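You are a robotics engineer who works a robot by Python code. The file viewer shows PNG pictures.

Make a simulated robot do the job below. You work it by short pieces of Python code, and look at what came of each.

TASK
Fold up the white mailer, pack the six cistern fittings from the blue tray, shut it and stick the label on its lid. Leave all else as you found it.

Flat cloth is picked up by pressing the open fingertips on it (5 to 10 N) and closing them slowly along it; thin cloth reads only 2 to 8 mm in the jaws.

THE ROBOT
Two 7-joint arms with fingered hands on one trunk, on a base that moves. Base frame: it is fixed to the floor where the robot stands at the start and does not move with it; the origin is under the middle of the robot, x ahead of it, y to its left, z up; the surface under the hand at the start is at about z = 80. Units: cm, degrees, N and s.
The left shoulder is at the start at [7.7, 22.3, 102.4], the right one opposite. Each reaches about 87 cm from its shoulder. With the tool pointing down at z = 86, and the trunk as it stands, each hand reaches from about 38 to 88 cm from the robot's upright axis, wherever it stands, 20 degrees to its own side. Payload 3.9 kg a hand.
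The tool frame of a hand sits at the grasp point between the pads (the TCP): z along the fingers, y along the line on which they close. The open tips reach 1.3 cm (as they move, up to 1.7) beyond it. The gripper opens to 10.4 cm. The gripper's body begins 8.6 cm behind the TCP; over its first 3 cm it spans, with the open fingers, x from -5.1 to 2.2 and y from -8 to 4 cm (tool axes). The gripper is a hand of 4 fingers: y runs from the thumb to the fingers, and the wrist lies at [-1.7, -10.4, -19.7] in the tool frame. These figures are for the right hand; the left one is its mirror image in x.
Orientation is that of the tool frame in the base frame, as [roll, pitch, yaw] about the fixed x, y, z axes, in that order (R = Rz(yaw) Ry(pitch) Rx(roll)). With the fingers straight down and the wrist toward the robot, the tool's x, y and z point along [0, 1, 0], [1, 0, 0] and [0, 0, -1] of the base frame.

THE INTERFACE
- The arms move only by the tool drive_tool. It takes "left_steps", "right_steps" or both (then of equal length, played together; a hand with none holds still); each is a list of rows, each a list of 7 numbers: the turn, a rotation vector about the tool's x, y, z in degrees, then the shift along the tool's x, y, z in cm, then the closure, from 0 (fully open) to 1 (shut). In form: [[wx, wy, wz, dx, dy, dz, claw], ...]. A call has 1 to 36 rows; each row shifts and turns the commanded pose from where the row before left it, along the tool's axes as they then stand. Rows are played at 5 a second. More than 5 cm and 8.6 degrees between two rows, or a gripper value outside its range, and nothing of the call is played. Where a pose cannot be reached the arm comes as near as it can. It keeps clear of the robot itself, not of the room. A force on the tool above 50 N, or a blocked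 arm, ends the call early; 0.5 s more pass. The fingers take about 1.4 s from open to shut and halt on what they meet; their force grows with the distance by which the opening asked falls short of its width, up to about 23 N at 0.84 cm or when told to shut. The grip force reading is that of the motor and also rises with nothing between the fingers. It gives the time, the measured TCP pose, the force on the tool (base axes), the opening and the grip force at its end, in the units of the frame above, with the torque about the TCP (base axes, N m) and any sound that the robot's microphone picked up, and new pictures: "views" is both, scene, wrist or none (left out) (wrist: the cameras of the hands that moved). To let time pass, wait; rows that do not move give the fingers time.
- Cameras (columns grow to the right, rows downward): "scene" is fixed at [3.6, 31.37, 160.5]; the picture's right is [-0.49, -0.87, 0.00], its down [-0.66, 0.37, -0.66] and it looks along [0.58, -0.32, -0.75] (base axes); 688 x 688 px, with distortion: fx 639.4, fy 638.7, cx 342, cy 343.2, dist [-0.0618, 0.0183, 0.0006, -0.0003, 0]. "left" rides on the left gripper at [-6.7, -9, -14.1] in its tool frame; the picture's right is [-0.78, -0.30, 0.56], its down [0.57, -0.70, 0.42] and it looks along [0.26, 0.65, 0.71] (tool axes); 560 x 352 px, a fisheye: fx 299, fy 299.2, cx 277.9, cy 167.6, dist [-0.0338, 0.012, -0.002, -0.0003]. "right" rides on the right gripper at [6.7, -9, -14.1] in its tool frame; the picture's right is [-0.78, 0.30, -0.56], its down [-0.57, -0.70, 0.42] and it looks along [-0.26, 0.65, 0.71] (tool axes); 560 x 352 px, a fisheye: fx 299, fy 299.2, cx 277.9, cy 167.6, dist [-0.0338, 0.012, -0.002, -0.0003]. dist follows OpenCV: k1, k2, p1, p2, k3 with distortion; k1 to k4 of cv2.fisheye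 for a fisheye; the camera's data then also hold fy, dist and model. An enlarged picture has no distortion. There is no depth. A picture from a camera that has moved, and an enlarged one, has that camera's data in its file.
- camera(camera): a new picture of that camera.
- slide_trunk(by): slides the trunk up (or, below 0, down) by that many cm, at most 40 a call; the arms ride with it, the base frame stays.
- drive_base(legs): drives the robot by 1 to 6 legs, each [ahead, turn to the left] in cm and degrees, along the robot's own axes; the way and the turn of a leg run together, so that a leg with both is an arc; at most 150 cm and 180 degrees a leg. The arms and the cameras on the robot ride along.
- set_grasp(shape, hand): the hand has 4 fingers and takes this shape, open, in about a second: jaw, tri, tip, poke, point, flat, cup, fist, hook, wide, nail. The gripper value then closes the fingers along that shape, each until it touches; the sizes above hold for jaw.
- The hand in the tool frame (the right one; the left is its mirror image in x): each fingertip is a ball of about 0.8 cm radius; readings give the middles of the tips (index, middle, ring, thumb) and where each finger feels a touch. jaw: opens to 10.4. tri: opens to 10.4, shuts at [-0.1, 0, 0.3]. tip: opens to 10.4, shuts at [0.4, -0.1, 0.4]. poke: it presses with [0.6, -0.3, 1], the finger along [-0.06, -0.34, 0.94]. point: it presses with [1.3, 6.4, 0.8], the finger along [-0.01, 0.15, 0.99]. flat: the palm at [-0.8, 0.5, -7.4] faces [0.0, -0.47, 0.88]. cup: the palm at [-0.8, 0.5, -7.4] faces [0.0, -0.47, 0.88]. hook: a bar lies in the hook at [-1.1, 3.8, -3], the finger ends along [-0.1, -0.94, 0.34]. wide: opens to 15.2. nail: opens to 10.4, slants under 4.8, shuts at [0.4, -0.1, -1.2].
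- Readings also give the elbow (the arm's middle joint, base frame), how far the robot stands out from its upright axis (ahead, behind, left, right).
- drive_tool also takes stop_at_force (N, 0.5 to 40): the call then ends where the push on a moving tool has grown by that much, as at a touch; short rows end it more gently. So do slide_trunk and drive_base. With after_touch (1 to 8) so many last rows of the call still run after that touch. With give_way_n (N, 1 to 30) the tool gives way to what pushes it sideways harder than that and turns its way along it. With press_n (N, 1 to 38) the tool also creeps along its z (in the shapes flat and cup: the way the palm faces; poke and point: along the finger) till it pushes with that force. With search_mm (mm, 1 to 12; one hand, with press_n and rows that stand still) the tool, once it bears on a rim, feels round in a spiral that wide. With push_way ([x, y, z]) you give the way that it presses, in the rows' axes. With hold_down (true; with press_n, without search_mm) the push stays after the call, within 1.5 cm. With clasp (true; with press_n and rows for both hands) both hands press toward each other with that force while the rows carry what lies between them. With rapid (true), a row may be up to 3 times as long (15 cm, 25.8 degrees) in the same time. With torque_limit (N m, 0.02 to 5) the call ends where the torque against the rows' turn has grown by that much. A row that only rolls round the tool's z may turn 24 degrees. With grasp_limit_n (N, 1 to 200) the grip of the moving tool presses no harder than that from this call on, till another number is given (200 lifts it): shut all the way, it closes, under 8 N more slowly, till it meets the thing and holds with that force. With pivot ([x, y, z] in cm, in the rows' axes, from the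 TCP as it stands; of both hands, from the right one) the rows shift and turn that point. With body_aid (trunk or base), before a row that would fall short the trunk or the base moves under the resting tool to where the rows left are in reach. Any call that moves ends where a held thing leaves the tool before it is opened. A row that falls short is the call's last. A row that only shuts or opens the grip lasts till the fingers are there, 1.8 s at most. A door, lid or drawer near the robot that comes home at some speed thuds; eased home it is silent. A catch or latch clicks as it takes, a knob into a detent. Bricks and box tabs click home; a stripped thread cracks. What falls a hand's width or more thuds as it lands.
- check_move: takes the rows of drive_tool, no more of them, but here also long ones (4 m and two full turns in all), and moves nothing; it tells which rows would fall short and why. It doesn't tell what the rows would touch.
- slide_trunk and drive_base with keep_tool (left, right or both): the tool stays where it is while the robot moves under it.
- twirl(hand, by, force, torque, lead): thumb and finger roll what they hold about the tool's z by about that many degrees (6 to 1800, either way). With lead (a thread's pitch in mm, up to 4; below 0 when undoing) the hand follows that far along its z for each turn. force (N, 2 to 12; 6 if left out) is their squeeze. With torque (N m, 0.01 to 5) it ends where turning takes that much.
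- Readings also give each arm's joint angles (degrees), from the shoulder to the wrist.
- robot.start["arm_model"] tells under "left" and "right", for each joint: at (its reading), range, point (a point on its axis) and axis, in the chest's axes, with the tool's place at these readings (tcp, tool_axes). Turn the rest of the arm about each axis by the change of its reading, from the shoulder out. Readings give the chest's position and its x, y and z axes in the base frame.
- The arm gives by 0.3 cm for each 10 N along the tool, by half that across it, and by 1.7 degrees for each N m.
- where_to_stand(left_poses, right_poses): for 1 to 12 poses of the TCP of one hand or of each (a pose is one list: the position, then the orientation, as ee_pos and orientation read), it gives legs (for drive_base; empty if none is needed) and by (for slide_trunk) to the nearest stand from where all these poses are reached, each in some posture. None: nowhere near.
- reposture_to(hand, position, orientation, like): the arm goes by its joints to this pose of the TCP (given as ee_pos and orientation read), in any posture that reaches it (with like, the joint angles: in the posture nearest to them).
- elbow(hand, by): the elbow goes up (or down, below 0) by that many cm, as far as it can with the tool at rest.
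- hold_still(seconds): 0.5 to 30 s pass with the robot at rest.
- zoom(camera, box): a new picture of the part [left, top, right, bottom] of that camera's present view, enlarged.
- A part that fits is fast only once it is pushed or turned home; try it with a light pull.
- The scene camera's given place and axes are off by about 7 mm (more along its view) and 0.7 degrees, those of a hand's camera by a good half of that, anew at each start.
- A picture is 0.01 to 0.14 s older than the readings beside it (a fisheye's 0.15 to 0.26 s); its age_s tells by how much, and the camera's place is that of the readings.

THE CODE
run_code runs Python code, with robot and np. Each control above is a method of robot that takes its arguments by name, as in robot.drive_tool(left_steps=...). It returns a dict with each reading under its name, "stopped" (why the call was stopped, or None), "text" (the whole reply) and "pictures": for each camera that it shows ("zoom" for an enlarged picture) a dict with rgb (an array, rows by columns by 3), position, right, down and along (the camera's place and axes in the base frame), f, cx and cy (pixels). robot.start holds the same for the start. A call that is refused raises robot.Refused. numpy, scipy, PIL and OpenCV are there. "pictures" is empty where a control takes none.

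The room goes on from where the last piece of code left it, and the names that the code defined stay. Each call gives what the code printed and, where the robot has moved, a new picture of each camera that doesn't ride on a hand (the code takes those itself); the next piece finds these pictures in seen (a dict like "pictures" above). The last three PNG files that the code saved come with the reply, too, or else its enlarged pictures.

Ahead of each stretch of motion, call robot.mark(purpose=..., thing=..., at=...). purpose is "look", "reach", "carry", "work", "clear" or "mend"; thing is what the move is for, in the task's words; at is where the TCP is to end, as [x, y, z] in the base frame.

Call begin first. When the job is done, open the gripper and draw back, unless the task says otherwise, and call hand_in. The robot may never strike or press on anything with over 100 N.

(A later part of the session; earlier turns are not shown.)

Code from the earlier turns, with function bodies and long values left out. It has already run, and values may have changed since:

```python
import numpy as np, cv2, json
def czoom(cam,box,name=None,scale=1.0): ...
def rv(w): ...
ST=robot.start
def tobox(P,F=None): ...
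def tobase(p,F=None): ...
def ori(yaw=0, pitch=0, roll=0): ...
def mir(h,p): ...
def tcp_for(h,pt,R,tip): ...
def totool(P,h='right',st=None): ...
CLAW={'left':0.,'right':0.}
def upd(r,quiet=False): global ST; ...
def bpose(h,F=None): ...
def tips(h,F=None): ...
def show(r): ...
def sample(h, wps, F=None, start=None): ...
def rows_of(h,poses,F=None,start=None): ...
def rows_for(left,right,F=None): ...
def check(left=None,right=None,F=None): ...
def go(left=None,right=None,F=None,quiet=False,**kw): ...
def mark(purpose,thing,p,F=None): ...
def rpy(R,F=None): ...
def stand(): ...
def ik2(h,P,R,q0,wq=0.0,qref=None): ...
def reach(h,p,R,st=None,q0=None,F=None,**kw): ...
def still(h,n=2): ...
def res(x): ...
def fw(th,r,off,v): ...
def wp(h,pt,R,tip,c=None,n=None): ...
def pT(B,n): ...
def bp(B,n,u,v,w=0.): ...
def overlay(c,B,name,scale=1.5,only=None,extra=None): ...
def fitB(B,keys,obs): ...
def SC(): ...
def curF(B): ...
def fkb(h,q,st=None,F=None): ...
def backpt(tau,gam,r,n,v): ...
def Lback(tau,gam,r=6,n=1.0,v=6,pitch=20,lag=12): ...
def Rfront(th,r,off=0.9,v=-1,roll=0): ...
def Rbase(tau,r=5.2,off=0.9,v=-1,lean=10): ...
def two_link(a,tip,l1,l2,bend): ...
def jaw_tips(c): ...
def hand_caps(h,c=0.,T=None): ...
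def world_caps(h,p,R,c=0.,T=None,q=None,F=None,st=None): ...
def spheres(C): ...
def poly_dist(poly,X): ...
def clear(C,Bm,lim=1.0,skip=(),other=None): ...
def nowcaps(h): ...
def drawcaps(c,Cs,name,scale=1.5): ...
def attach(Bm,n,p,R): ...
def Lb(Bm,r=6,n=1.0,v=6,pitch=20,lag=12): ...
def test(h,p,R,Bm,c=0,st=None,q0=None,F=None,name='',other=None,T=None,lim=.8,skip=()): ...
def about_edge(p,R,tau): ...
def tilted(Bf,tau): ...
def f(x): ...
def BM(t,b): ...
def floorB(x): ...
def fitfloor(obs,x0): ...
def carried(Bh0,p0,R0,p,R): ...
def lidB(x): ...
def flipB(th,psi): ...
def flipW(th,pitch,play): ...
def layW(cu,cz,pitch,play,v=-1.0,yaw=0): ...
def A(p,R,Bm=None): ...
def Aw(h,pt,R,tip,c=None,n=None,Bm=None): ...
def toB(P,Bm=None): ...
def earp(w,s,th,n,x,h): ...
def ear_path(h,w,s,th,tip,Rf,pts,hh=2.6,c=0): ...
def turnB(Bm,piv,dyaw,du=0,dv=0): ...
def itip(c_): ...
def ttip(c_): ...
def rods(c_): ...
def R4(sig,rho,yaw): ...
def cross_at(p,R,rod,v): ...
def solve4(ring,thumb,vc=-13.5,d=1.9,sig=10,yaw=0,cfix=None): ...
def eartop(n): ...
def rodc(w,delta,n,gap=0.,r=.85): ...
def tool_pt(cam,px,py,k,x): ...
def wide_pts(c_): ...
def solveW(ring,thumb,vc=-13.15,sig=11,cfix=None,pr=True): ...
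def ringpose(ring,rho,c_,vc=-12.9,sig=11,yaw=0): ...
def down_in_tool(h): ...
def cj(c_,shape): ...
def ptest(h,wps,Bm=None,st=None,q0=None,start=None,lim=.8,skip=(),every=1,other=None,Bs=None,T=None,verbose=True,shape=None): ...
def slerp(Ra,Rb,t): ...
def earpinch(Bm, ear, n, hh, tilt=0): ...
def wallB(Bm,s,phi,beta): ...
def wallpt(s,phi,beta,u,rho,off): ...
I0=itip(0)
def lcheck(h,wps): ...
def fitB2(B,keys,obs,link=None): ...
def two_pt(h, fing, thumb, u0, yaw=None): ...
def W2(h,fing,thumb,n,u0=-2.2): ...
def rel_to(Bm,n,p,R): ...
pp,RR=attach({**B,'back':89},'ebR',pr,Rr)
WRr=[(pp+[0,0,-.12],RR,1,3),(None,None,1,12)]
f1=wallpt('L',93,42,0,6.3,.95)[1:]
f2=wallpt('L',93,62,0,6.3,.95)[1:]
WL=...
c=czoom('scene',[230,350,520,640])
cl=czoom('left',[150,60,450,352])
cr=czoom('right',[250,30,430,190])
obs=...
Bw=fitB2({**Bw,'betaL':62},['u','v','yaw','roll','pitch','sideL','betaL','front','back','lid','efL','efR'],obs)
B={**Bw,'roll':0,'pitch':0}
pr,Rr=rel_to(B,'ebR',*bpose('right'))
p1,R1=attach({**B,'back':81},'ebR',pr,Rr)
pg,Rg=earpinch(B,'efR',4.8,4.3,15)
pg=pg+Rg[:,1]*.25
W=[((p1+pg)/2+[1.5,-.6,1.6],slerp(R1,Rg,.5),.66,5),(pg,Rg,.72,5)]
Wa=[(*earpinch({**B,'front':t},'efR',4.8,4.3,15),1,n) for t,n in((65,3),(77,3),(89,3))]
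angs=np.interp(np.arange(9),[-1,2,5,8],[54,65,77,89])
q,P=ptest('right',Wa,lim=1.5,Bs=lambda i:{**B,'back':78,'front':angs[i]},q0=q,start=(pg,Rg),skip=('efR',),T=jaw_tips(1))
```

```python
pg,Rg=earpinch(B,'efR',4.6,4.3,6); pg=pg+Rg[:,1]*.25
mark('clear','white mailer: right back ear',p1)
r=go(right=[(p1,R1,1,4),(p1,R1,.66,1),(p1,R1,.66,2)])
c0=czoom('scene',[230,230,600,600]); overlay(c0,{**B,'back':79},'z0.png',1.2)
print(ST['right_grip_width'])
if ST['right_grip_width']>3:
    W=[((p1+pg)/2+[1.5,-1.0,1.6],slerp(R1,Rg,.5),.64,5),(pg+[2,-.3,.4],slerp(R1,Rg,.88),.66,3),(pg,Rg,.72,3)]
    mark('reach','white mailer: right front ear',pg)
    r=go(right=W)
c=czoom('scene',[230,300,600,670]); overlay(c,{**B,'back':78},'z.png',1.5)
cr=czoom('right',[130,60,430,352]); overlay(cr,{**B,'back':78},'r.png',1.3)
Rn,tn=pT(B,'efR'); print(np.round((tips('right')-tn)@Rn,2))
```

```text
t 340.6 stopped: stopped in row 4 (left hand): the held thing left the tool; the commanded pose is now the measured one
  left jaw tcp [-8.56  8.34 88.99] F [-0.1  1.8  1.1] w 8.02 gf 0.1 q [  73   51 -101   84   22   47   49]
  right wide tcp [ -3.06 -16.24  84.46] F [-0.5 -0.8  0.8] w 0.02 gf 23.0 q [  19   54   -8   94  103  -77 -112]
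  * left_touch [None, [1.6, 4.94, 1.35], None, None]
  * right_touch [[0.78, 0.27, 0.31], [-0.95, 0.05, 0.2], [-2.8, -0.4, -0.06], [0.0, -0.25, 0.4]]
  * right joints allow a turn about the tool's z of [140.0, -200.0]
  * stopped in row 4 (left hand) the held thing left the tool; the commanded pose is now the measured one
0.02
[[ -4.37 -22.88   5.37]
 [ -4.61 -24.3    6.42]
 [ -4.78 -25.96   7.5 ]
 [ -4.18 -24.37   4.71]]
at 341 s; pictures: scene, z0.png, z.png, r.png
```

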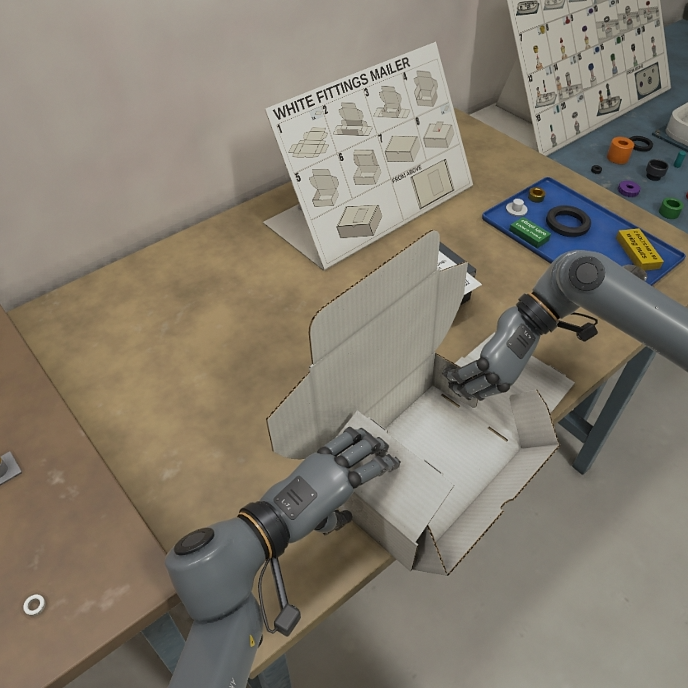

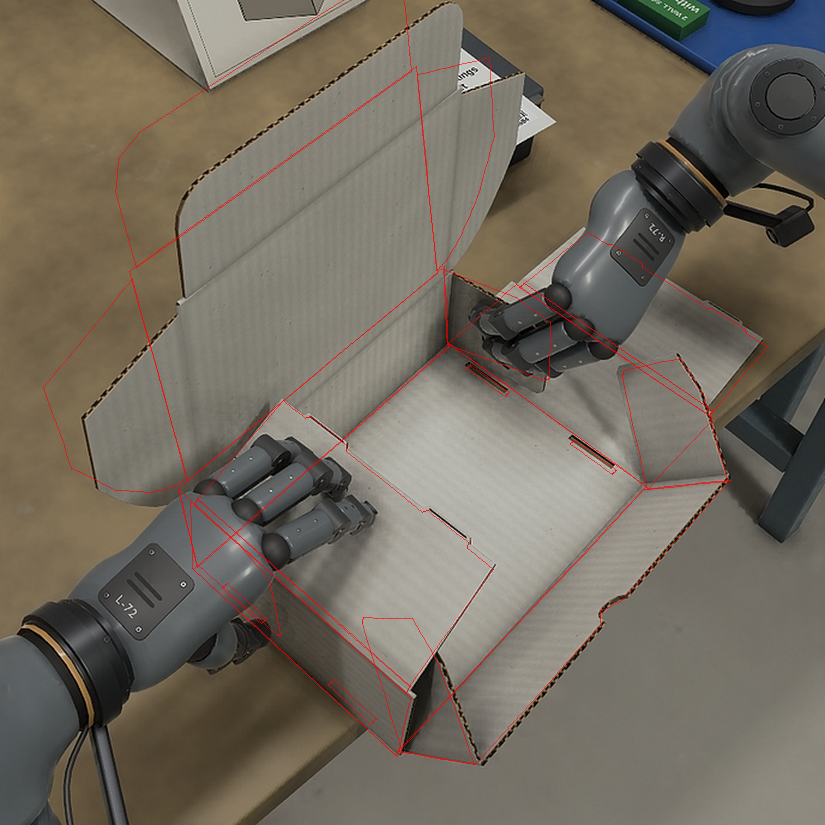

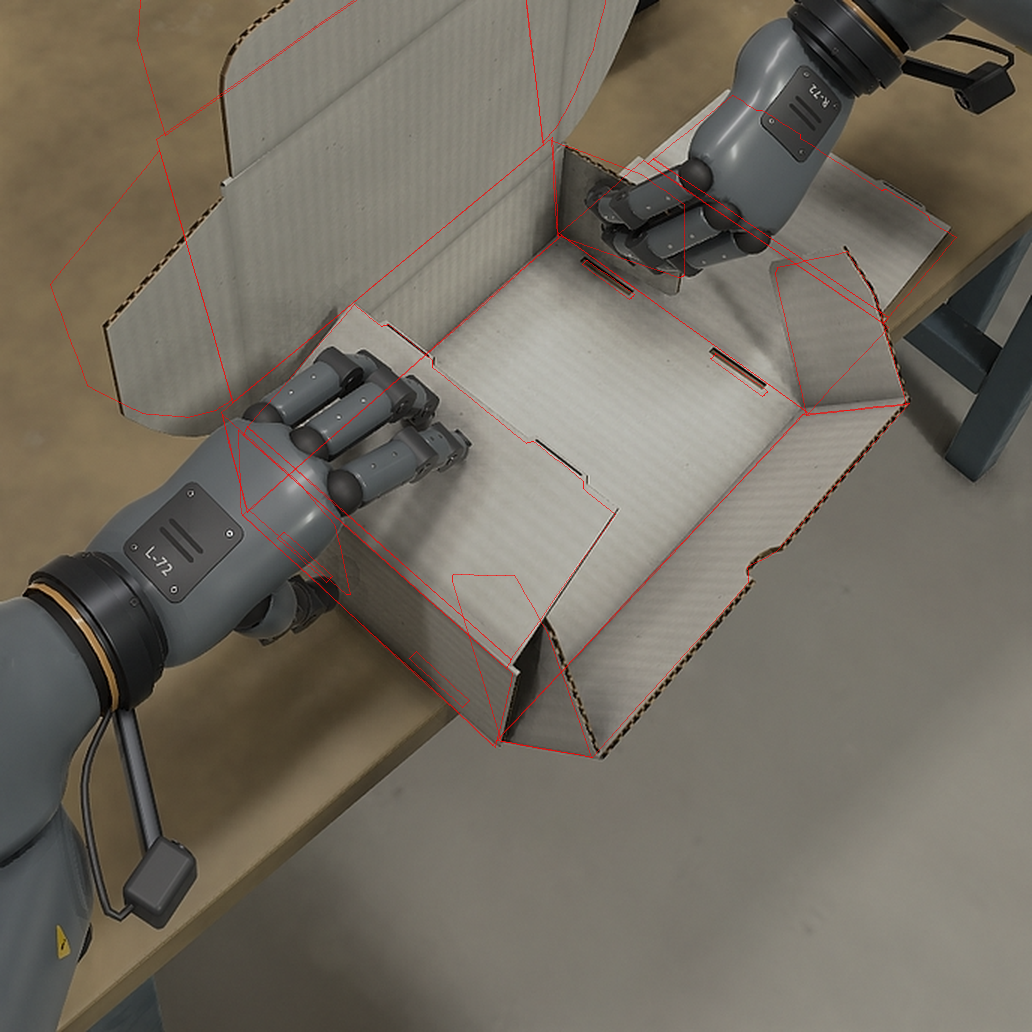

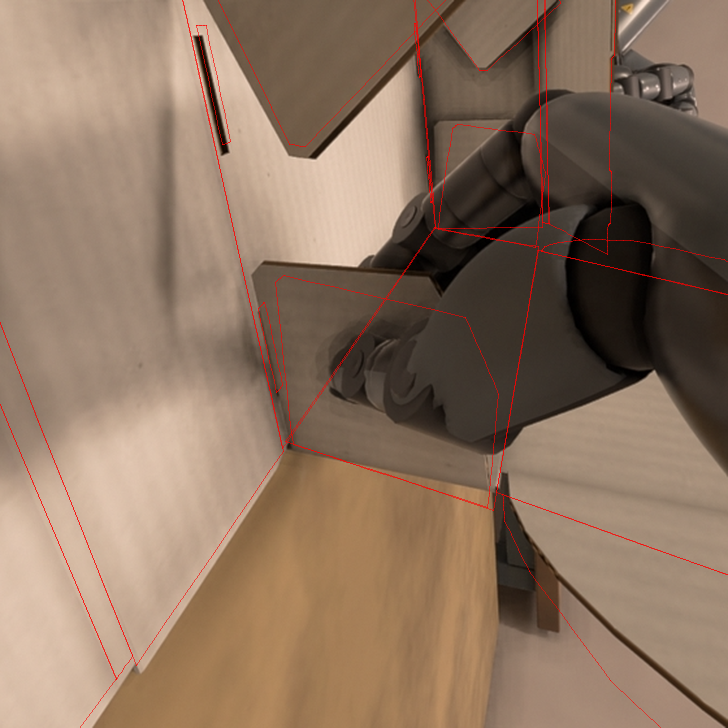

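```python
CLAW['right']=1.0
mark('work','white mailer: press the left inner wall on the ears',bpose('left')[0])
r=upd(robot.drive_tool(left_steps=still('left',3),press_n=4,push_way=down_in_tool('left'),hold_down=True))
mark('clear','white mailer: right back ear',p1)
r=go(right=[(p1,R1,1,2),(p1,R1,.66,1),(p1,R1,.66,2)])
c=czoom('scene',[230,230,600,600]); overlay(c,{**B,'back':79},'z.png',1.5)
cr=czoom('right',[250,30,430,190]); overlay(cr,{**B,'back':79},'r.png',1.3)
print(np.round(toB(tips('left')),2))
```

```text
t 341.8 stopped: None
  left jaw tcp [-8.57  8.07 88.85] F [-0.2  0.3  2.5] w 8.19 gf 0.0 q [  72   51 -101   84   22   47   49]
  right wide tcp [ -3.05 -16.25  84.46] F [-0.3 -1.6 -0.2] w 0.02 gf 22.9 q [  19   54   -8   94  103  -77 -112]
  * left_mean force [-0.03, 0.91, 2.09]
  * left_still pressing with 4
  * left_touch [None, [1.6, 5.23, 1.32], None, None]
  * right_mean force [0.73, -1.28, 0.02]
  * right_touch [[0.79, 0.28, 0.2], [-0.97, -0.1, 0.19], [-2.76, -0.43, -0.17], [-0.01, -0.28, 0.39]]
  * left joints allow a turn about the tool's z of [360.0, -200.0]
t 344.4 stopped: None
  left jaw tcp [-8.73  8.33 88.4 ] F [-0.6 -0.3  3.5] w 8.1 gf 0.0 q [  72   50 -101   84   22   48   49]
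  right wide tcp [ -2.75 -16.09  85.16] F [ 0.8 -0.4  0.1] w 5.09 gf 0.1 q [  23   54   -9   90  104  -80 -109]
  * left_mean force [0.0, 1.03, 2.98]
  * left_still pressing with 4
  * left_touch [None, [1.62, 4.99, 1.3], None, None]
  * right_mean force [0.21, 0.08, -0.03]
  * right joints allow a turn about the tool's z of [160.0, -110.0]
[[-0.64  8.3  91.43]
 [ 1.44  8.06 91.53]
 [ 3.83  8.32 91.85]
 [ 0.7  15.12 84.8 ]]
at 344 s; pictures: scene, z.png, r.png
```

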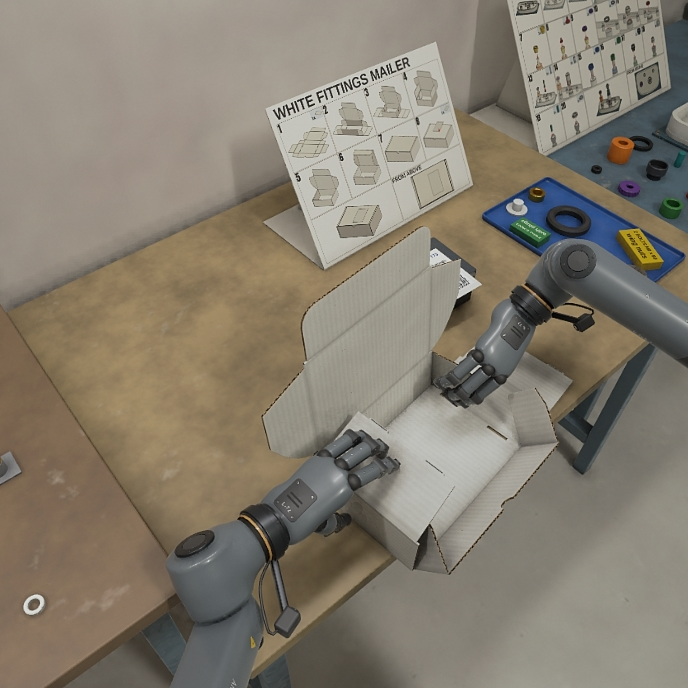

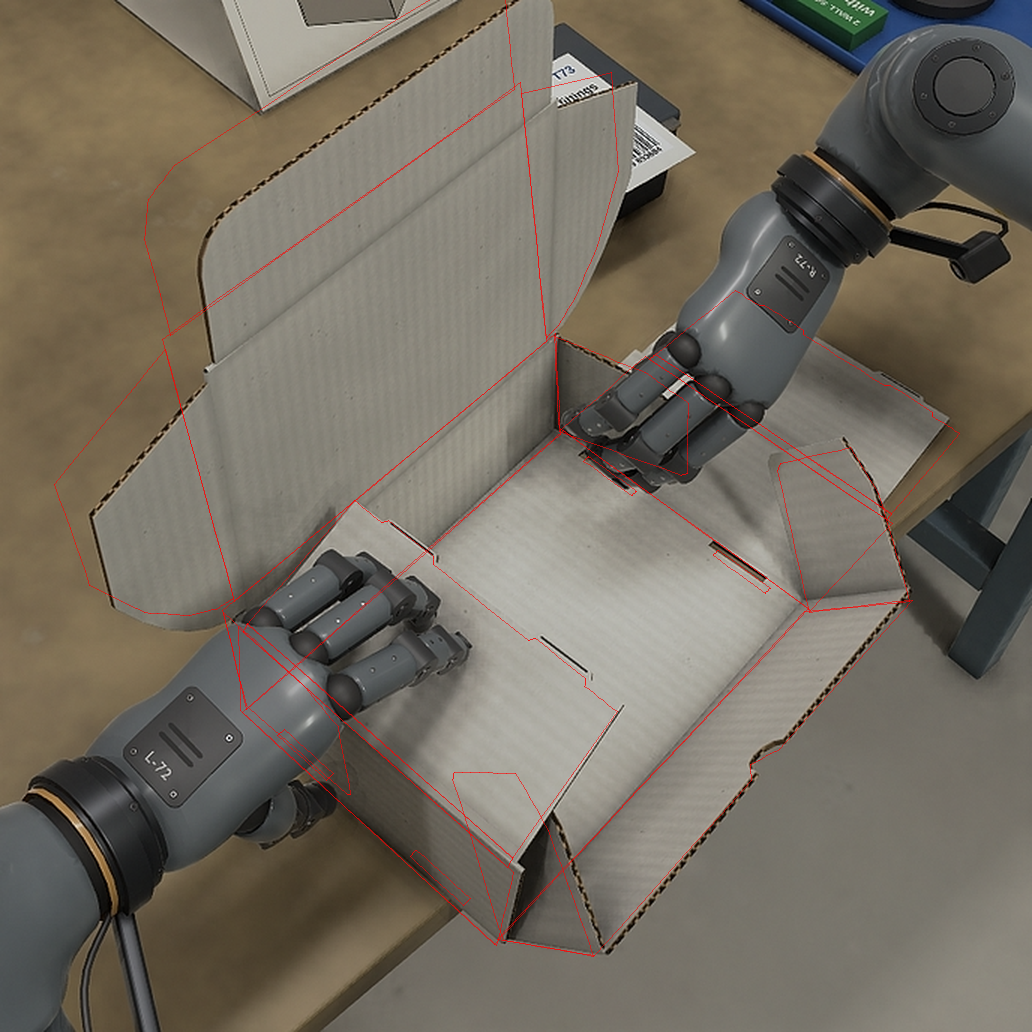

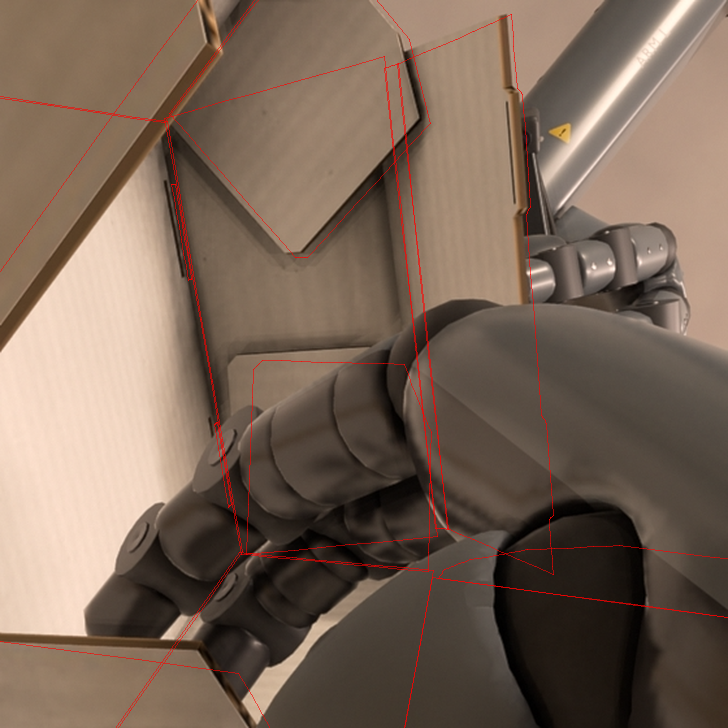

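```python
obs=[(c,1.5,'dustL',29.6,18.6,91,516),(c,1.5,'dustR',29.6,-18.6,638,84),(c,1.5,'back',16.2,-12.5,556,335),(c,1.5,'inL',7.75,28.93,357,501),(c,1.5,'inL',-7.75,28.93,624,706),(c,1.5,'sideL',-8.55,20.7,523,867),(c,1.5,'sideL',-8.55,12.8,502,941),(c,1.5,'front',-16.28,12.5,608,953),(c,1.5,'front',-16.28,-12.5,910,598),(c,1.5,'base',-6.22,-12.2,766,579),(c,1.5,'inR',-7.75,-28.93,950,419),(c,1.5,'efR',-14.5,-20.45,846,438),(c,1.5,'efR',-8.9,-20.45,770,456),(cr,1.3,'efR',-14.5,-20.45,218,50),(cr,1.3,'inL',-7.75,28.93,504,16)]
B=fitB2({**B,'back':84},['u','v','yaw','sideL','betaL','front','back','lid','efR'],obs)
pg,Rg=earpinch(B,'efR',4.6,4.3,6); pg=pg+Rg[:,1]*.25
p1,R1=bpose('right')
W=[((p1+pg)/2+[1.5,-1.0,1.6],slerp(R1,Rg,.5),.64,5),(pg+[2,-.3,.4],slerp(R1,Rg,.88),.66,3),(pg,Rg,.72,3)]
q,P=ptest('right',W,lim=1.0)
mark('reach','white mailer: right front ear',pg)
r=go(right=W)
c=czoom('scene',[230,300,600,670]); overlay(c,B,'z.png',1.5)
cr=czoom('right',[130,60,430,352]); overlay(cr,B,'r.png',1.3)
Rn,tn=pT(B,'efR'); print(np.round((tips('right')-tn)@Rn,2))
```

```text
{'u': -8.11, 'v': -3.65, 'yaw': 6.81, 'sideL': 91.05, 'betaL': 63.17, 'front': 54.66, 'back': 82.94, 'lid': 0.58, 'efR': 62.5} res [0.8 1.1 0.1 1.6 0.9 1.3 2.4 2.9 7.3 2.3 1.4 2.2 0.4 1.5 1.6]
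0 [ -3.2 -16.4  85.5] [  22   57  -10   93  106  -77 -107] dq4  | 
1 [ -3.9 -16.9  86. ] [  19   58   -8   96  107  -74 -103] dq4  | 
2 [ -4.7 -17.5  86.6] [ 14  59  -5 100 106 -71 -97] dq5  | 
3 [ -5.7 -18.1  87. ] [  9  59  -1 105 104 -69 -92] dq6  | 
4 [ -6.8 -18.5  87.2] [  4  59   3 109 102 -66 -86] dq6  | 
5 [ -8.4 -18.8  87.1] [ -2  58   6 115  98 -62 -80] dq7  | 
6 [-10.3 -19.   86.7] [ -9  56  10 121  94 -58 -73] dq7  | 
7 [-11.8 -19.1  86.5] [-14  55  12 125  90 -56 -67] dq5  | 
8 [-12.7 -19.1  86.3] [-16  53  13 127  87 -55 -64] dq3  | 
9 [-13.4 -18.9  86.1] [-18  52  13 129  85 -54 -62] dq2  | 
10 [-13.8 -18.8  86.1] [-19  51  13 130  83 -54 -61] dq2  | 
t 347.1 stopped: None
  left jaw tcp [-8.59  8.22 88.28] F [ 0.4 -0.1  3.9] w 8.05 gf 0.1 q [  72   50 -101   84   22   48   49]
  right wide tcp [-13.71 -18.82  86.06] F [-0.8 -0.3  0.4] w 4.38 gf 0.2 q [-22  59  12 130  87 -47 -60]
  * left_still pressing with 4
  * left_touch [None, [1.6, 4.93, 1.31], None, None]
  * right joints allow a turn about the tool's z of [90.0, -180.0]
[[-12.29 -16.22   3.19]
 [-12.11 -18.15   3.29]
 [-12.21 -20.35   3.28]
 [-12.33 -17.11  -2.57]]
at 347 s; pictures: scene, z.png, r.png
```

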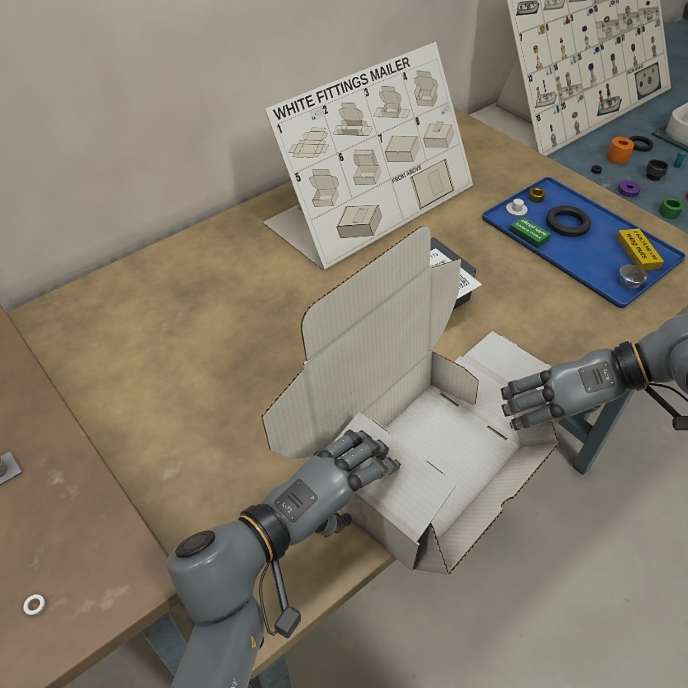

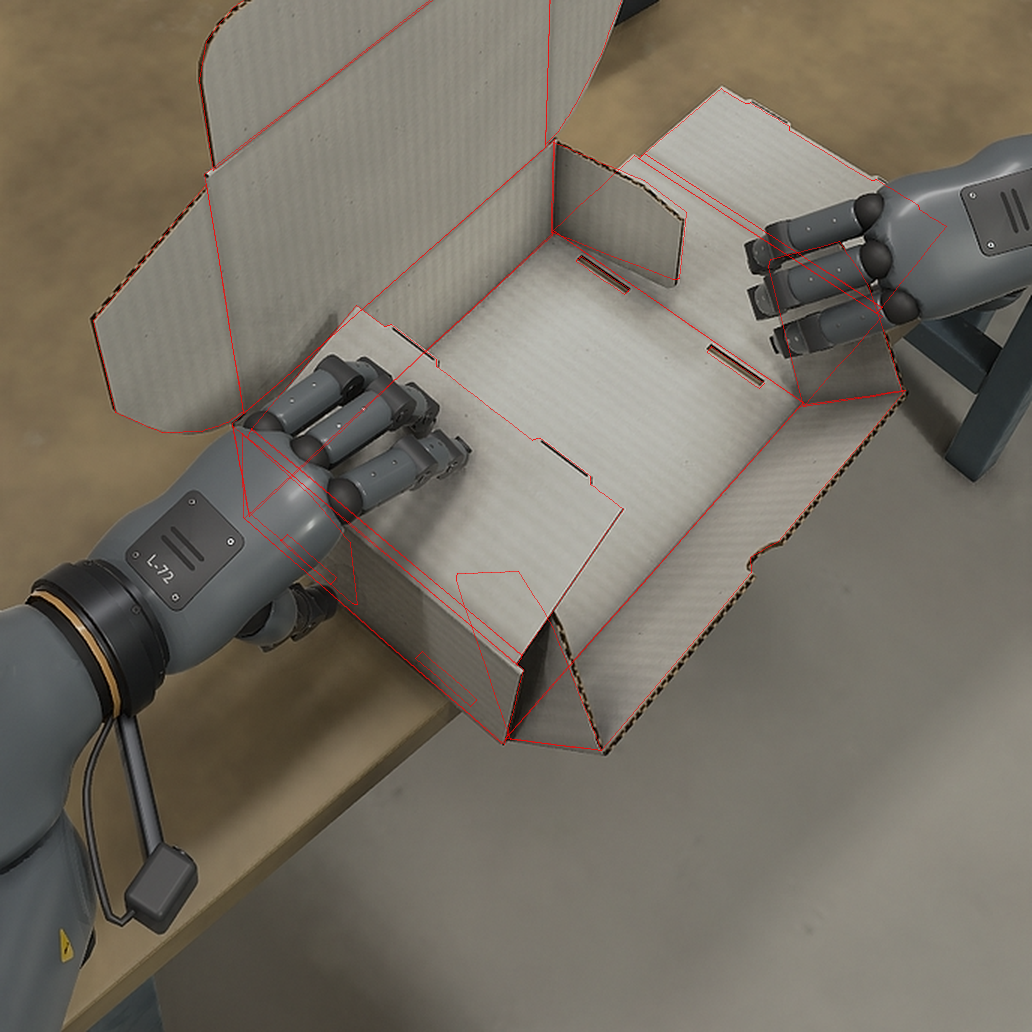

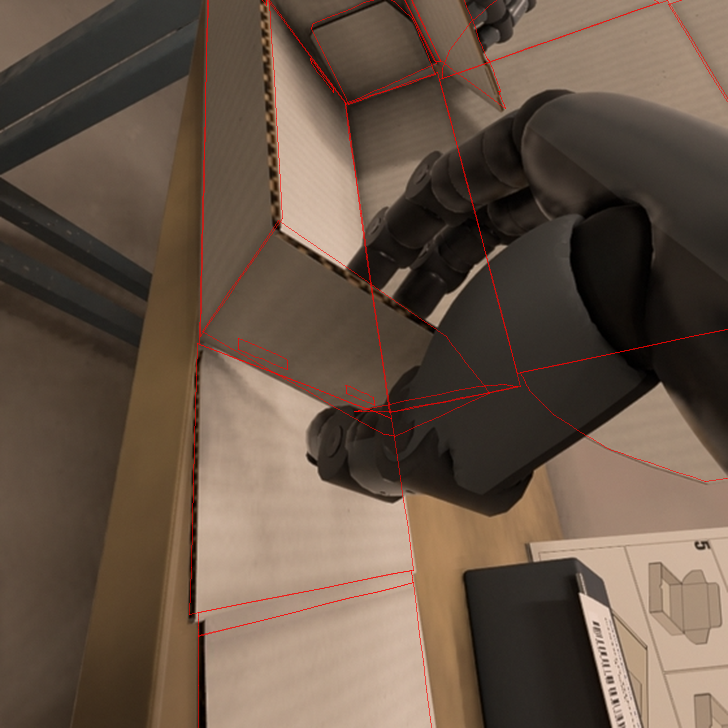

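```python
p,R=bpose('right')
mark('work','white mailer: stand the front wall up',attach({**B,'front':90},'efR',*rel_to(B,'efR',p,R))[0])
r=go(right=[(p,R,.9,1),(p,R,1,1),(p,R,1,1)])
pr,Rr=rel_to(B,'efR',*bpose('right'))
Wa=[(*attach({**B,'front':t},'efR',pr,Rr),1,n) for t,n in((65,3),(78,3),(90,4))]
if ST['right_finger_force']>10:
    r=go(right=Wa)
    B['front']=89.;B['efL']=90.
r=upd(robot.hold_still(seconds=0.5))
c=czoom('scene',[230,300,600,670]); overlay(c,B,'z.png',1.5)
cr=czoom('right',[200,0,400,160]); overlay(cr,B,'r.png',1.3)
cl=czoom('left',[150,60,450,352]); overlay(cl,B,'l.png',1.3)
print(np.round(toB(tips('left')),2))
```

```text
t 349.8 stopped: None
  left jaw tcp [-8.66  8.25 88.06] F [-0.   2.   2.4] w 8.05 gf 0.0 q [  72   50 -101   84   22   48   49]
  right wide tcp [-13.72 -18.75  86.05] F [-1.3 -1.9  0.1] w 0.08 gf 23.1 q [-22  59  12 130  87 -47 -60]
  * left_mean force [0.25, 0.24, 3.29]
  * left_still pressing with 4
  * left_touch [None, [1.59, 4.84, 1.27], None, None]
  * right_mean force [-0.09, -0.42, -0.07]
  * right_touch [[0.72, 0.07, 0.28], [-1.06, 0.09, 0.34], [-3.01, 0.13, -0.01], [-0.03, -0.24, 0.18]]
  * right joints allow a turn about the tool's z of [90.0, -180.0]
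t 352.3 stopped: None
  left jaw tcp [-8.69  8.02 87.71] F [-0.3  0.5  1.8] w 8.06 gf 0.0 q [  71   50 -101   83   22   48   48]
  right wide tcp [-10.59 -18.57  84.44] F [-0.2 -2.3  3.3] w 0.05 gf 23.1 q [ 16  66 -12 106  96 -74 -40]
  * left_still pressing with 4
  * left_touch [None, [1.62, 4.98, 1.25], None, None]
  * right_touch [[0.64, 0.06, 0.34], [-1.09, 0.03, 0.29], [-2.97, 0.03, 0.0], [0.0, -0.27, 0.27]]
  * right joints allow a turn about the tool's z of [180.0, -150.0]
t 352.8 stopped: None
  left jaw tcp [-8.76  8.19 87.41] F [ 0.6 -0.1  2.4] w 8.08 gf 0.0 q [  71   49 -101   83   22   48   48]
  right wide tcp [-10.59 -18.59  84.43] F [ 0.6 -2.4  2.6] w 0.05 gf 22.8 q [ 15  66 -12 106  96 -74 -40]
  * left_mean force [0.54, 0.48, 2.43]
  * left_still pressing with 4
  * left_touch [None, [1.62, 4.95, 1.26], None, None]
  * right_mean force [0.09, -2.18, 2.76]
  * right_touch [[0.74, 0.11, 0.35], [-1.06, 0.1, 0.35], [-3.06, 0.08, 0.02], [0.02, -0.21, 0.18]]
[[-0.6   8.16 90.39]
 [ 1.61  8.04 90.61]
 [ 3.9   8.22 90.84]
 [ 0.94 15.12 83.82]]
at 353 s; pictures: scene, z.png, r.png, l.png
```

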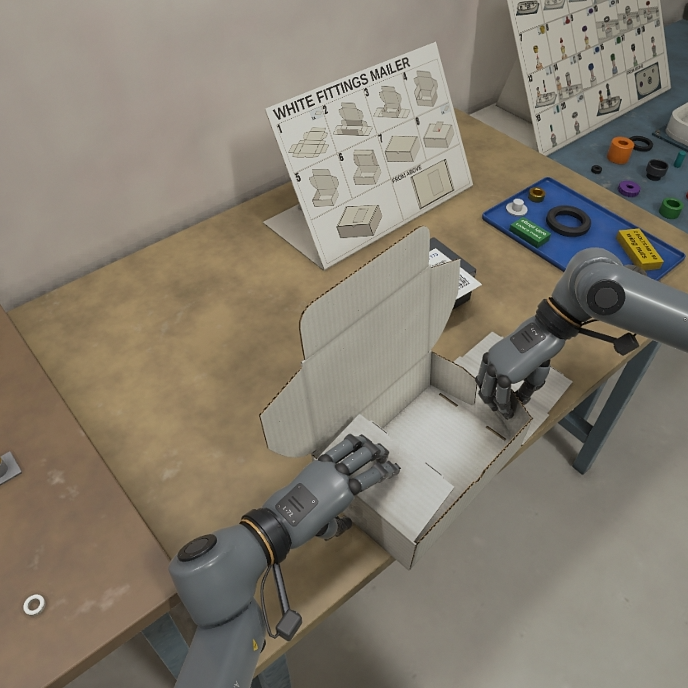

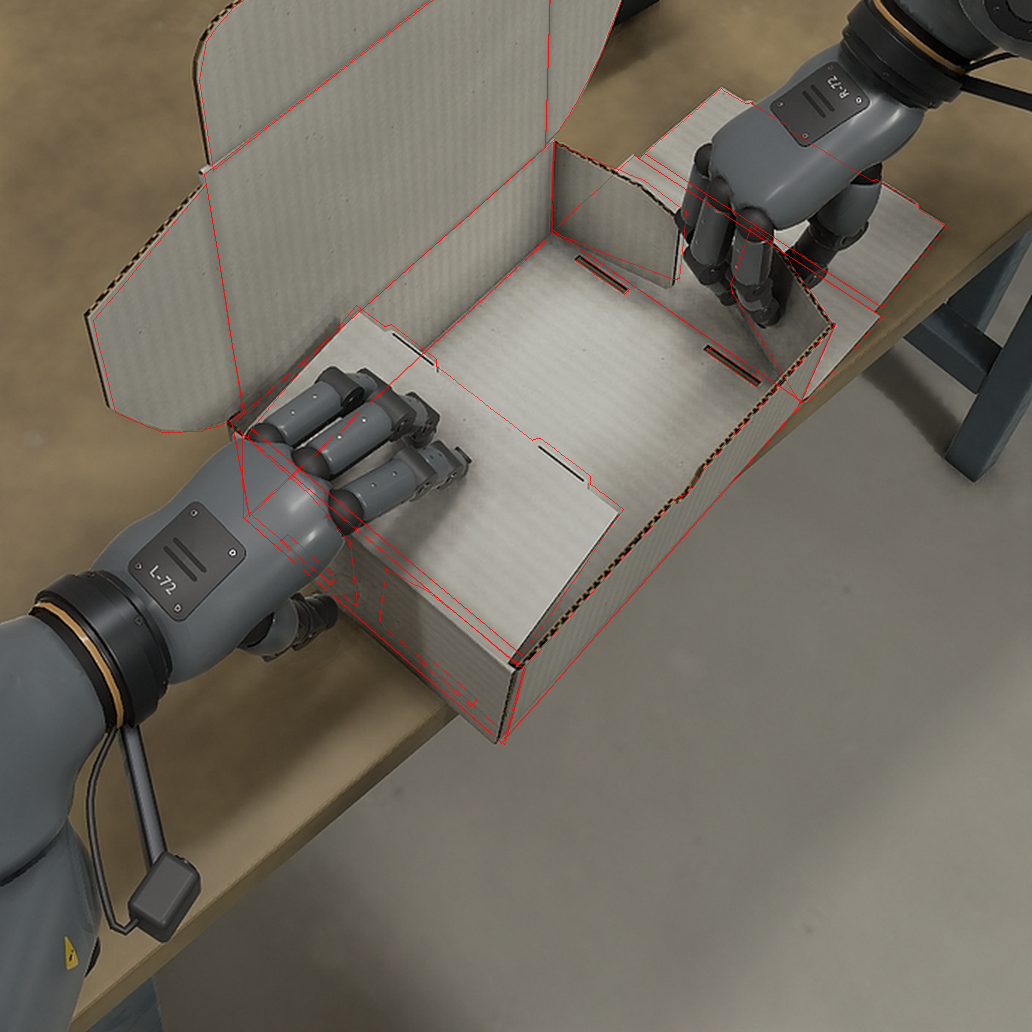

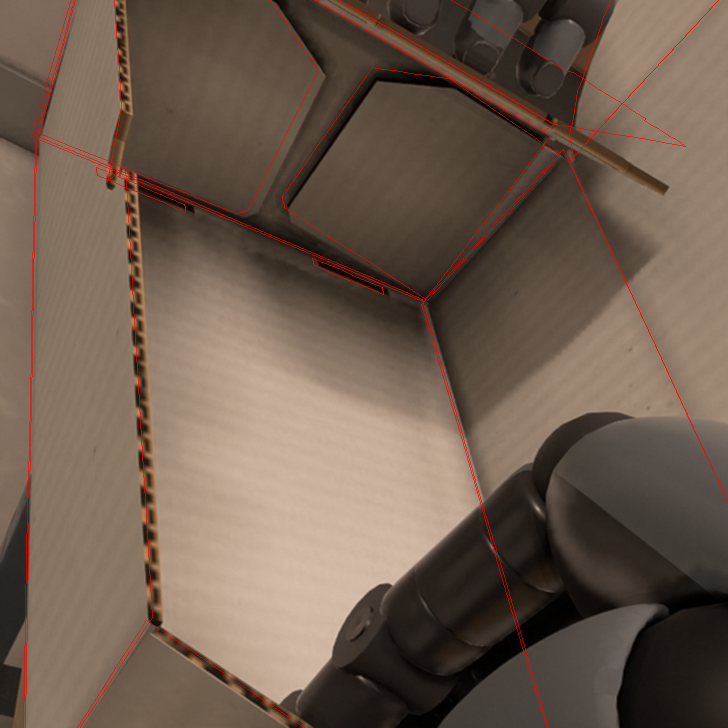

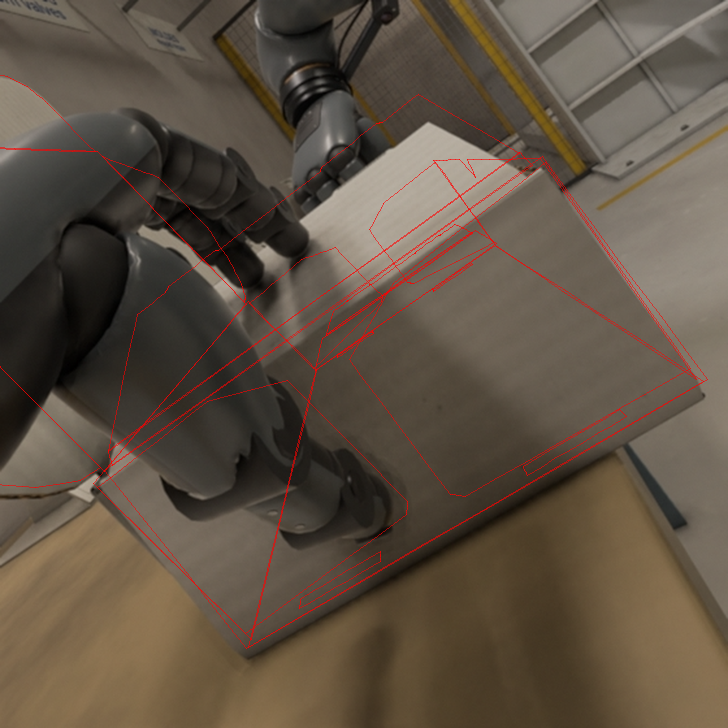

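```python
B['v']+=0.15; B['yaw']=6.9
W=[W2('left',(7.3,89.2),(14.9,85.3),3,-1.4),W2('left',(7.2,86.8),(14.4,85.0),4,-1.6),W2('left',(7.6,84.8),(13.9,84.6),4,-1.7)]
bs=np.interp(np.arange(11),[-1,2,6,10],[74,95,118,138])
q,P=ptest('left',W,Bs=lambda i:wallB(B,'L',90,bs[i]),lim=1.0,other=nowcaps('right'))
check(left=W)
mark('work','white mailer: roll the left inner wall down',W[-1][0])
r=go(left=W)
r=upd(robot.hold_still(seconds=0.5))
Bw=wallB(B,'L',90,138)
c=czoom('scene',[230,350,520,640]); overlay(c,Bw,'z.png',1.4)
cr=czoom('right',[200,0,360,120]); overlay(cr,Bw,'r.png',1.3)
cl=czoom('left',[150,60,450,352]); overlay(cl,Bw,'l.png',1.3)
print(np.round(toB(tips('left')),2))
```

```text
[ 7.3 89.2] [14.9 85.3] c 0.34 pitch 28
[ 7.2 86.8] [14.4 85. ] c 0.44 pitch 15
[ 7.6 84.8] [13.9 84.6] c 0.55 pitch 3
0 [-9.1  8.  87.4] [ 68  51 -94  84  11  43  57] dq11  | midT/inL:0.0 idxT/inL:0.1 ringT/inL:0.4
1 [-9.5  7.8 87.5] [ 68  53 -92  87   0  36  67] dq11  | midT/inL:0.1 idxT/inL:0.2 ringT/inL:0.5
2 [-9.8  7.6 87.5] [ 70  53 -92  88  -9  33  78] dq10  | midT/inL:0.3 idxT/inL:0.3 ringT/inL:0.6
3 [-9.9  7.5 87.4] [ 71  52 -91  87 -17  33  86] dq8  | midT/inL:0.4 idxT/inL:0.4 ringT/inL:0.7
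4 [-9.9  7.4 87. ] [ 72  51 -90  86 -24  34  92] dq7  | midT/inL:0.3 idxT/inL:0.3 ringT/inL:0.6 thT/sideL:0.9
5 [-10.    7.3  86.6] [ 73  50 -90  85 -30  35  98] dq6  | midT/inL:0.2 idxT/inL:0.2 ringT/inL:0.5 thT/sideL:0.8
6 [-10.    7.2  86.2] [ 74  49 -90  84 -35  36 103] dq5  | midT/inL:0.1 idxT/inL:0.2 ringT/inL:0.4 thT/sideL:0.7 thT/efL:1.0
7 [-10.1   7.2  85.8] [ 76  48 -91  83 -40  37 108] dq5  | midT/inL:0.0 idxT/inL:0.1 ringT/inL:0.3 thT/sideL:0.5 thT/efL:0.8
8 [-10.1   7.1  85.5] [ 78  47 -92  82 -44  38 113] dq5  | midT/inL:-0.0 idxT/inL:0.0 ringT/inL:0.2 thT/sideL:0.4 thT/efL:0.7 th2/sideL:1.0
9 [-10.1   7.1  85.2] [ 80  46 -93  81 -47  40 117] dq4  | midT/inL:0.0 idxT/inL:0.0 thT/sideL:0.3 ringT/inL:0.3 thT/efL:0.6 th2/sideL:0.8
10 [-10.2   7.1  85. ] [ 80  45 -93  80 -49  41 120] dq2  | thT/sideL:0.2 midT/inL:0.3 idxT/inL:0.3 thT/efL:0.5 ringT/inL:0.5 th2/sideL:0.6 th2/efL:1.0
left 11 rows; max step 0.52 max turn 6.74
every row is in reach
left fingertips at the last pose, as now bent (base frame): [[36.1, 3.1, 84.8], [38.3, 3.7, 84.8], [40.4, 4.5, 85.2], [34.3, 12.7, 84.4]]
t 355.4 stopped: None
  left jaw tcp [-9.98  7.22 85.04] F [0.4 0.1 3.7] w 4.09 gf 1.6 q [ 106   39 -130   90    9   26   82]
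  right wide tcp [-10.61 -18.59  84.41] F [-0.1 -1.1  2.4] w 0.05 gf 22.9 q [ 15  66 -12 106  96 -74 -40]
  * left_touch [[-0.96, 2.3, 0.76], None, [3.16, 1.98, 0.47], [0.12, -2.23, 0.33]]
  * right_touch [[0.61, 0.09, 0.32], [-1.13, 0.07, 0.26], [-2.95, 0.0, -0.05], [-0.03, -0.19, 0.15]]
  * left joints allow a turn about the tool's z of [160.0, -190.0]
t 355.9 stopped: None
  left jaw tcp [-9.98  7.18 84.99] F [ 0.7 -0.2  3.1] w 4.22 gf 0.6 q [ 106   39 -130   90    9   26   82]
  right wide tcp [-10.61 -18.59  84.41] F [ 0.1 -1.1  3.3] w 0.04 gf 22.7 q [ 15  66 -12 106  96 -74 -40]
  * left_mean force [0.03, -0.4, 2.67]
  * left_touch [[-0.88, 2.37, 0.81], None, [3.42, 2.17, 0.71], [0.01, -2.19, 0.38]]
  * right_mean force [-0.27, -1.36, 2.01]
  * right_touch [[0.64, 0.11, 0.33], [-1.12, 0.09, 0.28], [-3.02, -0.02, -0.01], [-0.02, -0.2, 0.18]]
[[-1.55  8.   84.8 ]
 [ 0.54  7.86 84.81]
 [ 2.7   8.36 85.11]
 [-0.61 13.7  84.57]]
at 356 s; pictures: scene, z.png, r.png, l.png
```

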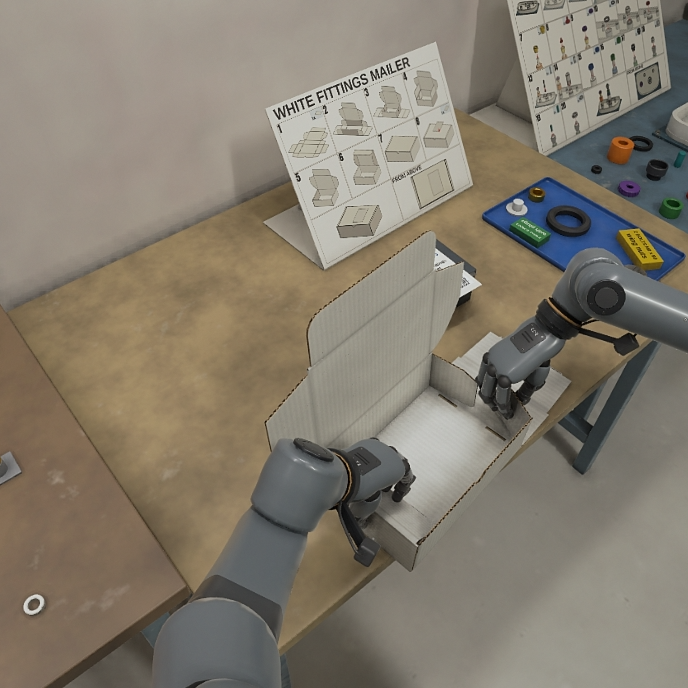

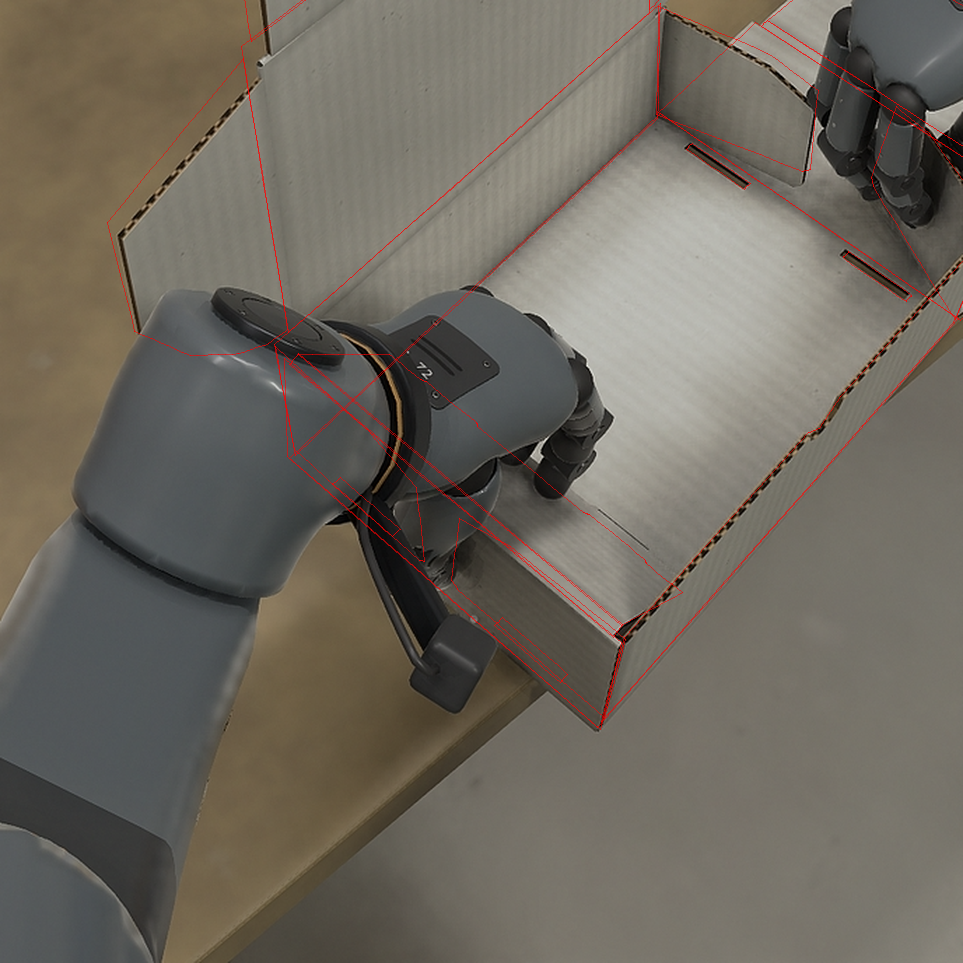

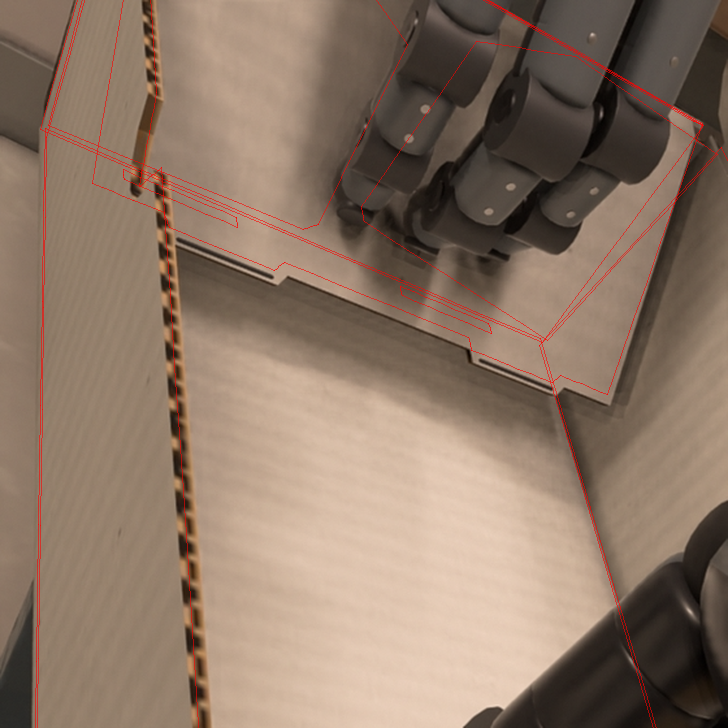

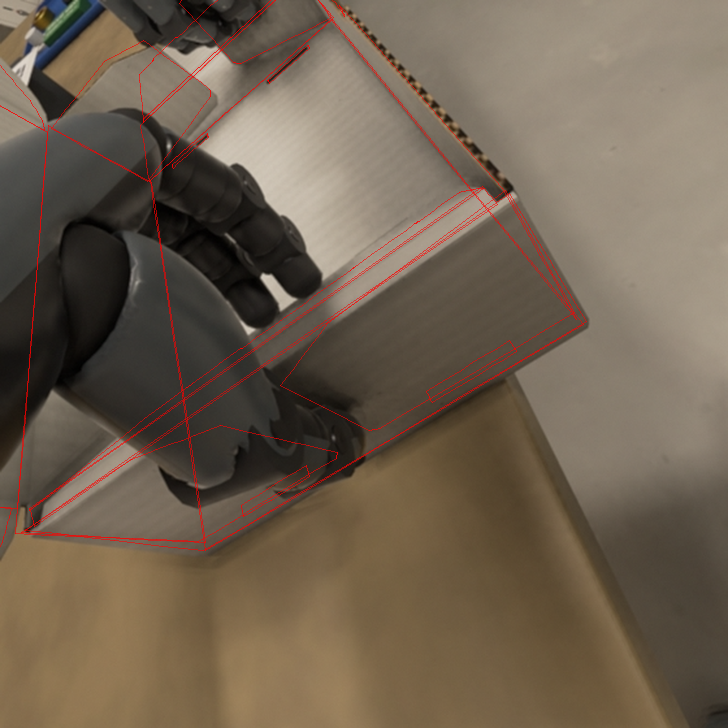

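```python
p,R=bpose('left'); pb=toB(p); print(pb)
Rf=A([0,0,0],ori(-90,0))[1]
W=[(A([pb[0],11.6,84.3],R)[0],slerp(R,Rf,.6),.78,2),(A([pb[0],12.4,83.9],R)[0],Rf,1,2),(None,None,1,2)]
mark('work','white mailer: press the left tabs into their slots',W[1][0])
r=go(left=W)
print(r['text'][:0],{k:v for k,v in r.items() if 'sound' in k or 'heard' in k})
Bw=wallB(B,'L',90,180)
c=czoom('scene',[230,350,520,640]); overlay(c,Bw,'z.png',1.4)
cr=czoom('right',[200,0,360,120],'r.png',1.3)
cl=czoom('left',[150,60,450,352],'l.png',1.3)
print(np.round(toB(tips('left')),2))
```

```text
[-0.57501576 10.82574178 84.99      ]
t 357.2 stopped: stopped in row 5 (left hand): the held thing left the tool; the commanded pose is now the measured one
  left jaw tcp [-10.1    8.46  83.8 ] F [-0.6 -1.5  0.3] w 3.07 gf 7.9 q [ 107   38 -133   90    8   26   84]
  right wide tcp [-10.62 -18.52  84.44] F [-0.3  0.7  1.2] w 0.01 gf 23.3 q [ 15  66 -12 106  96 -74 -39]
  * left_touch [[-0.95, 1.63, 0.59], [1.18, 1.59, 0.65], None, [-0.03, -1.33, 0.16]]
  * right_touch [[0.77, 0.2, 0.37], [-1.11, -0.02, 0.3], [-2.94, -0.13, -0.11], [-0.02, -0.28, 0.24]]
  * left joints allow a turn about the tool's z of [160.0, -190.0]
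  * stopped in row 5 (left hand) the held thing left the tool; the commanded pose is now the measured one
 {}
[[-1.43  9.94 83.35]
 [ 0.59  9.93 83.36]
 [ 2.6   9.96 83.83]
 [-0.68 14.16 83.58]]
at 357 s; pictures: scene, z.png, r.png, l.png
```

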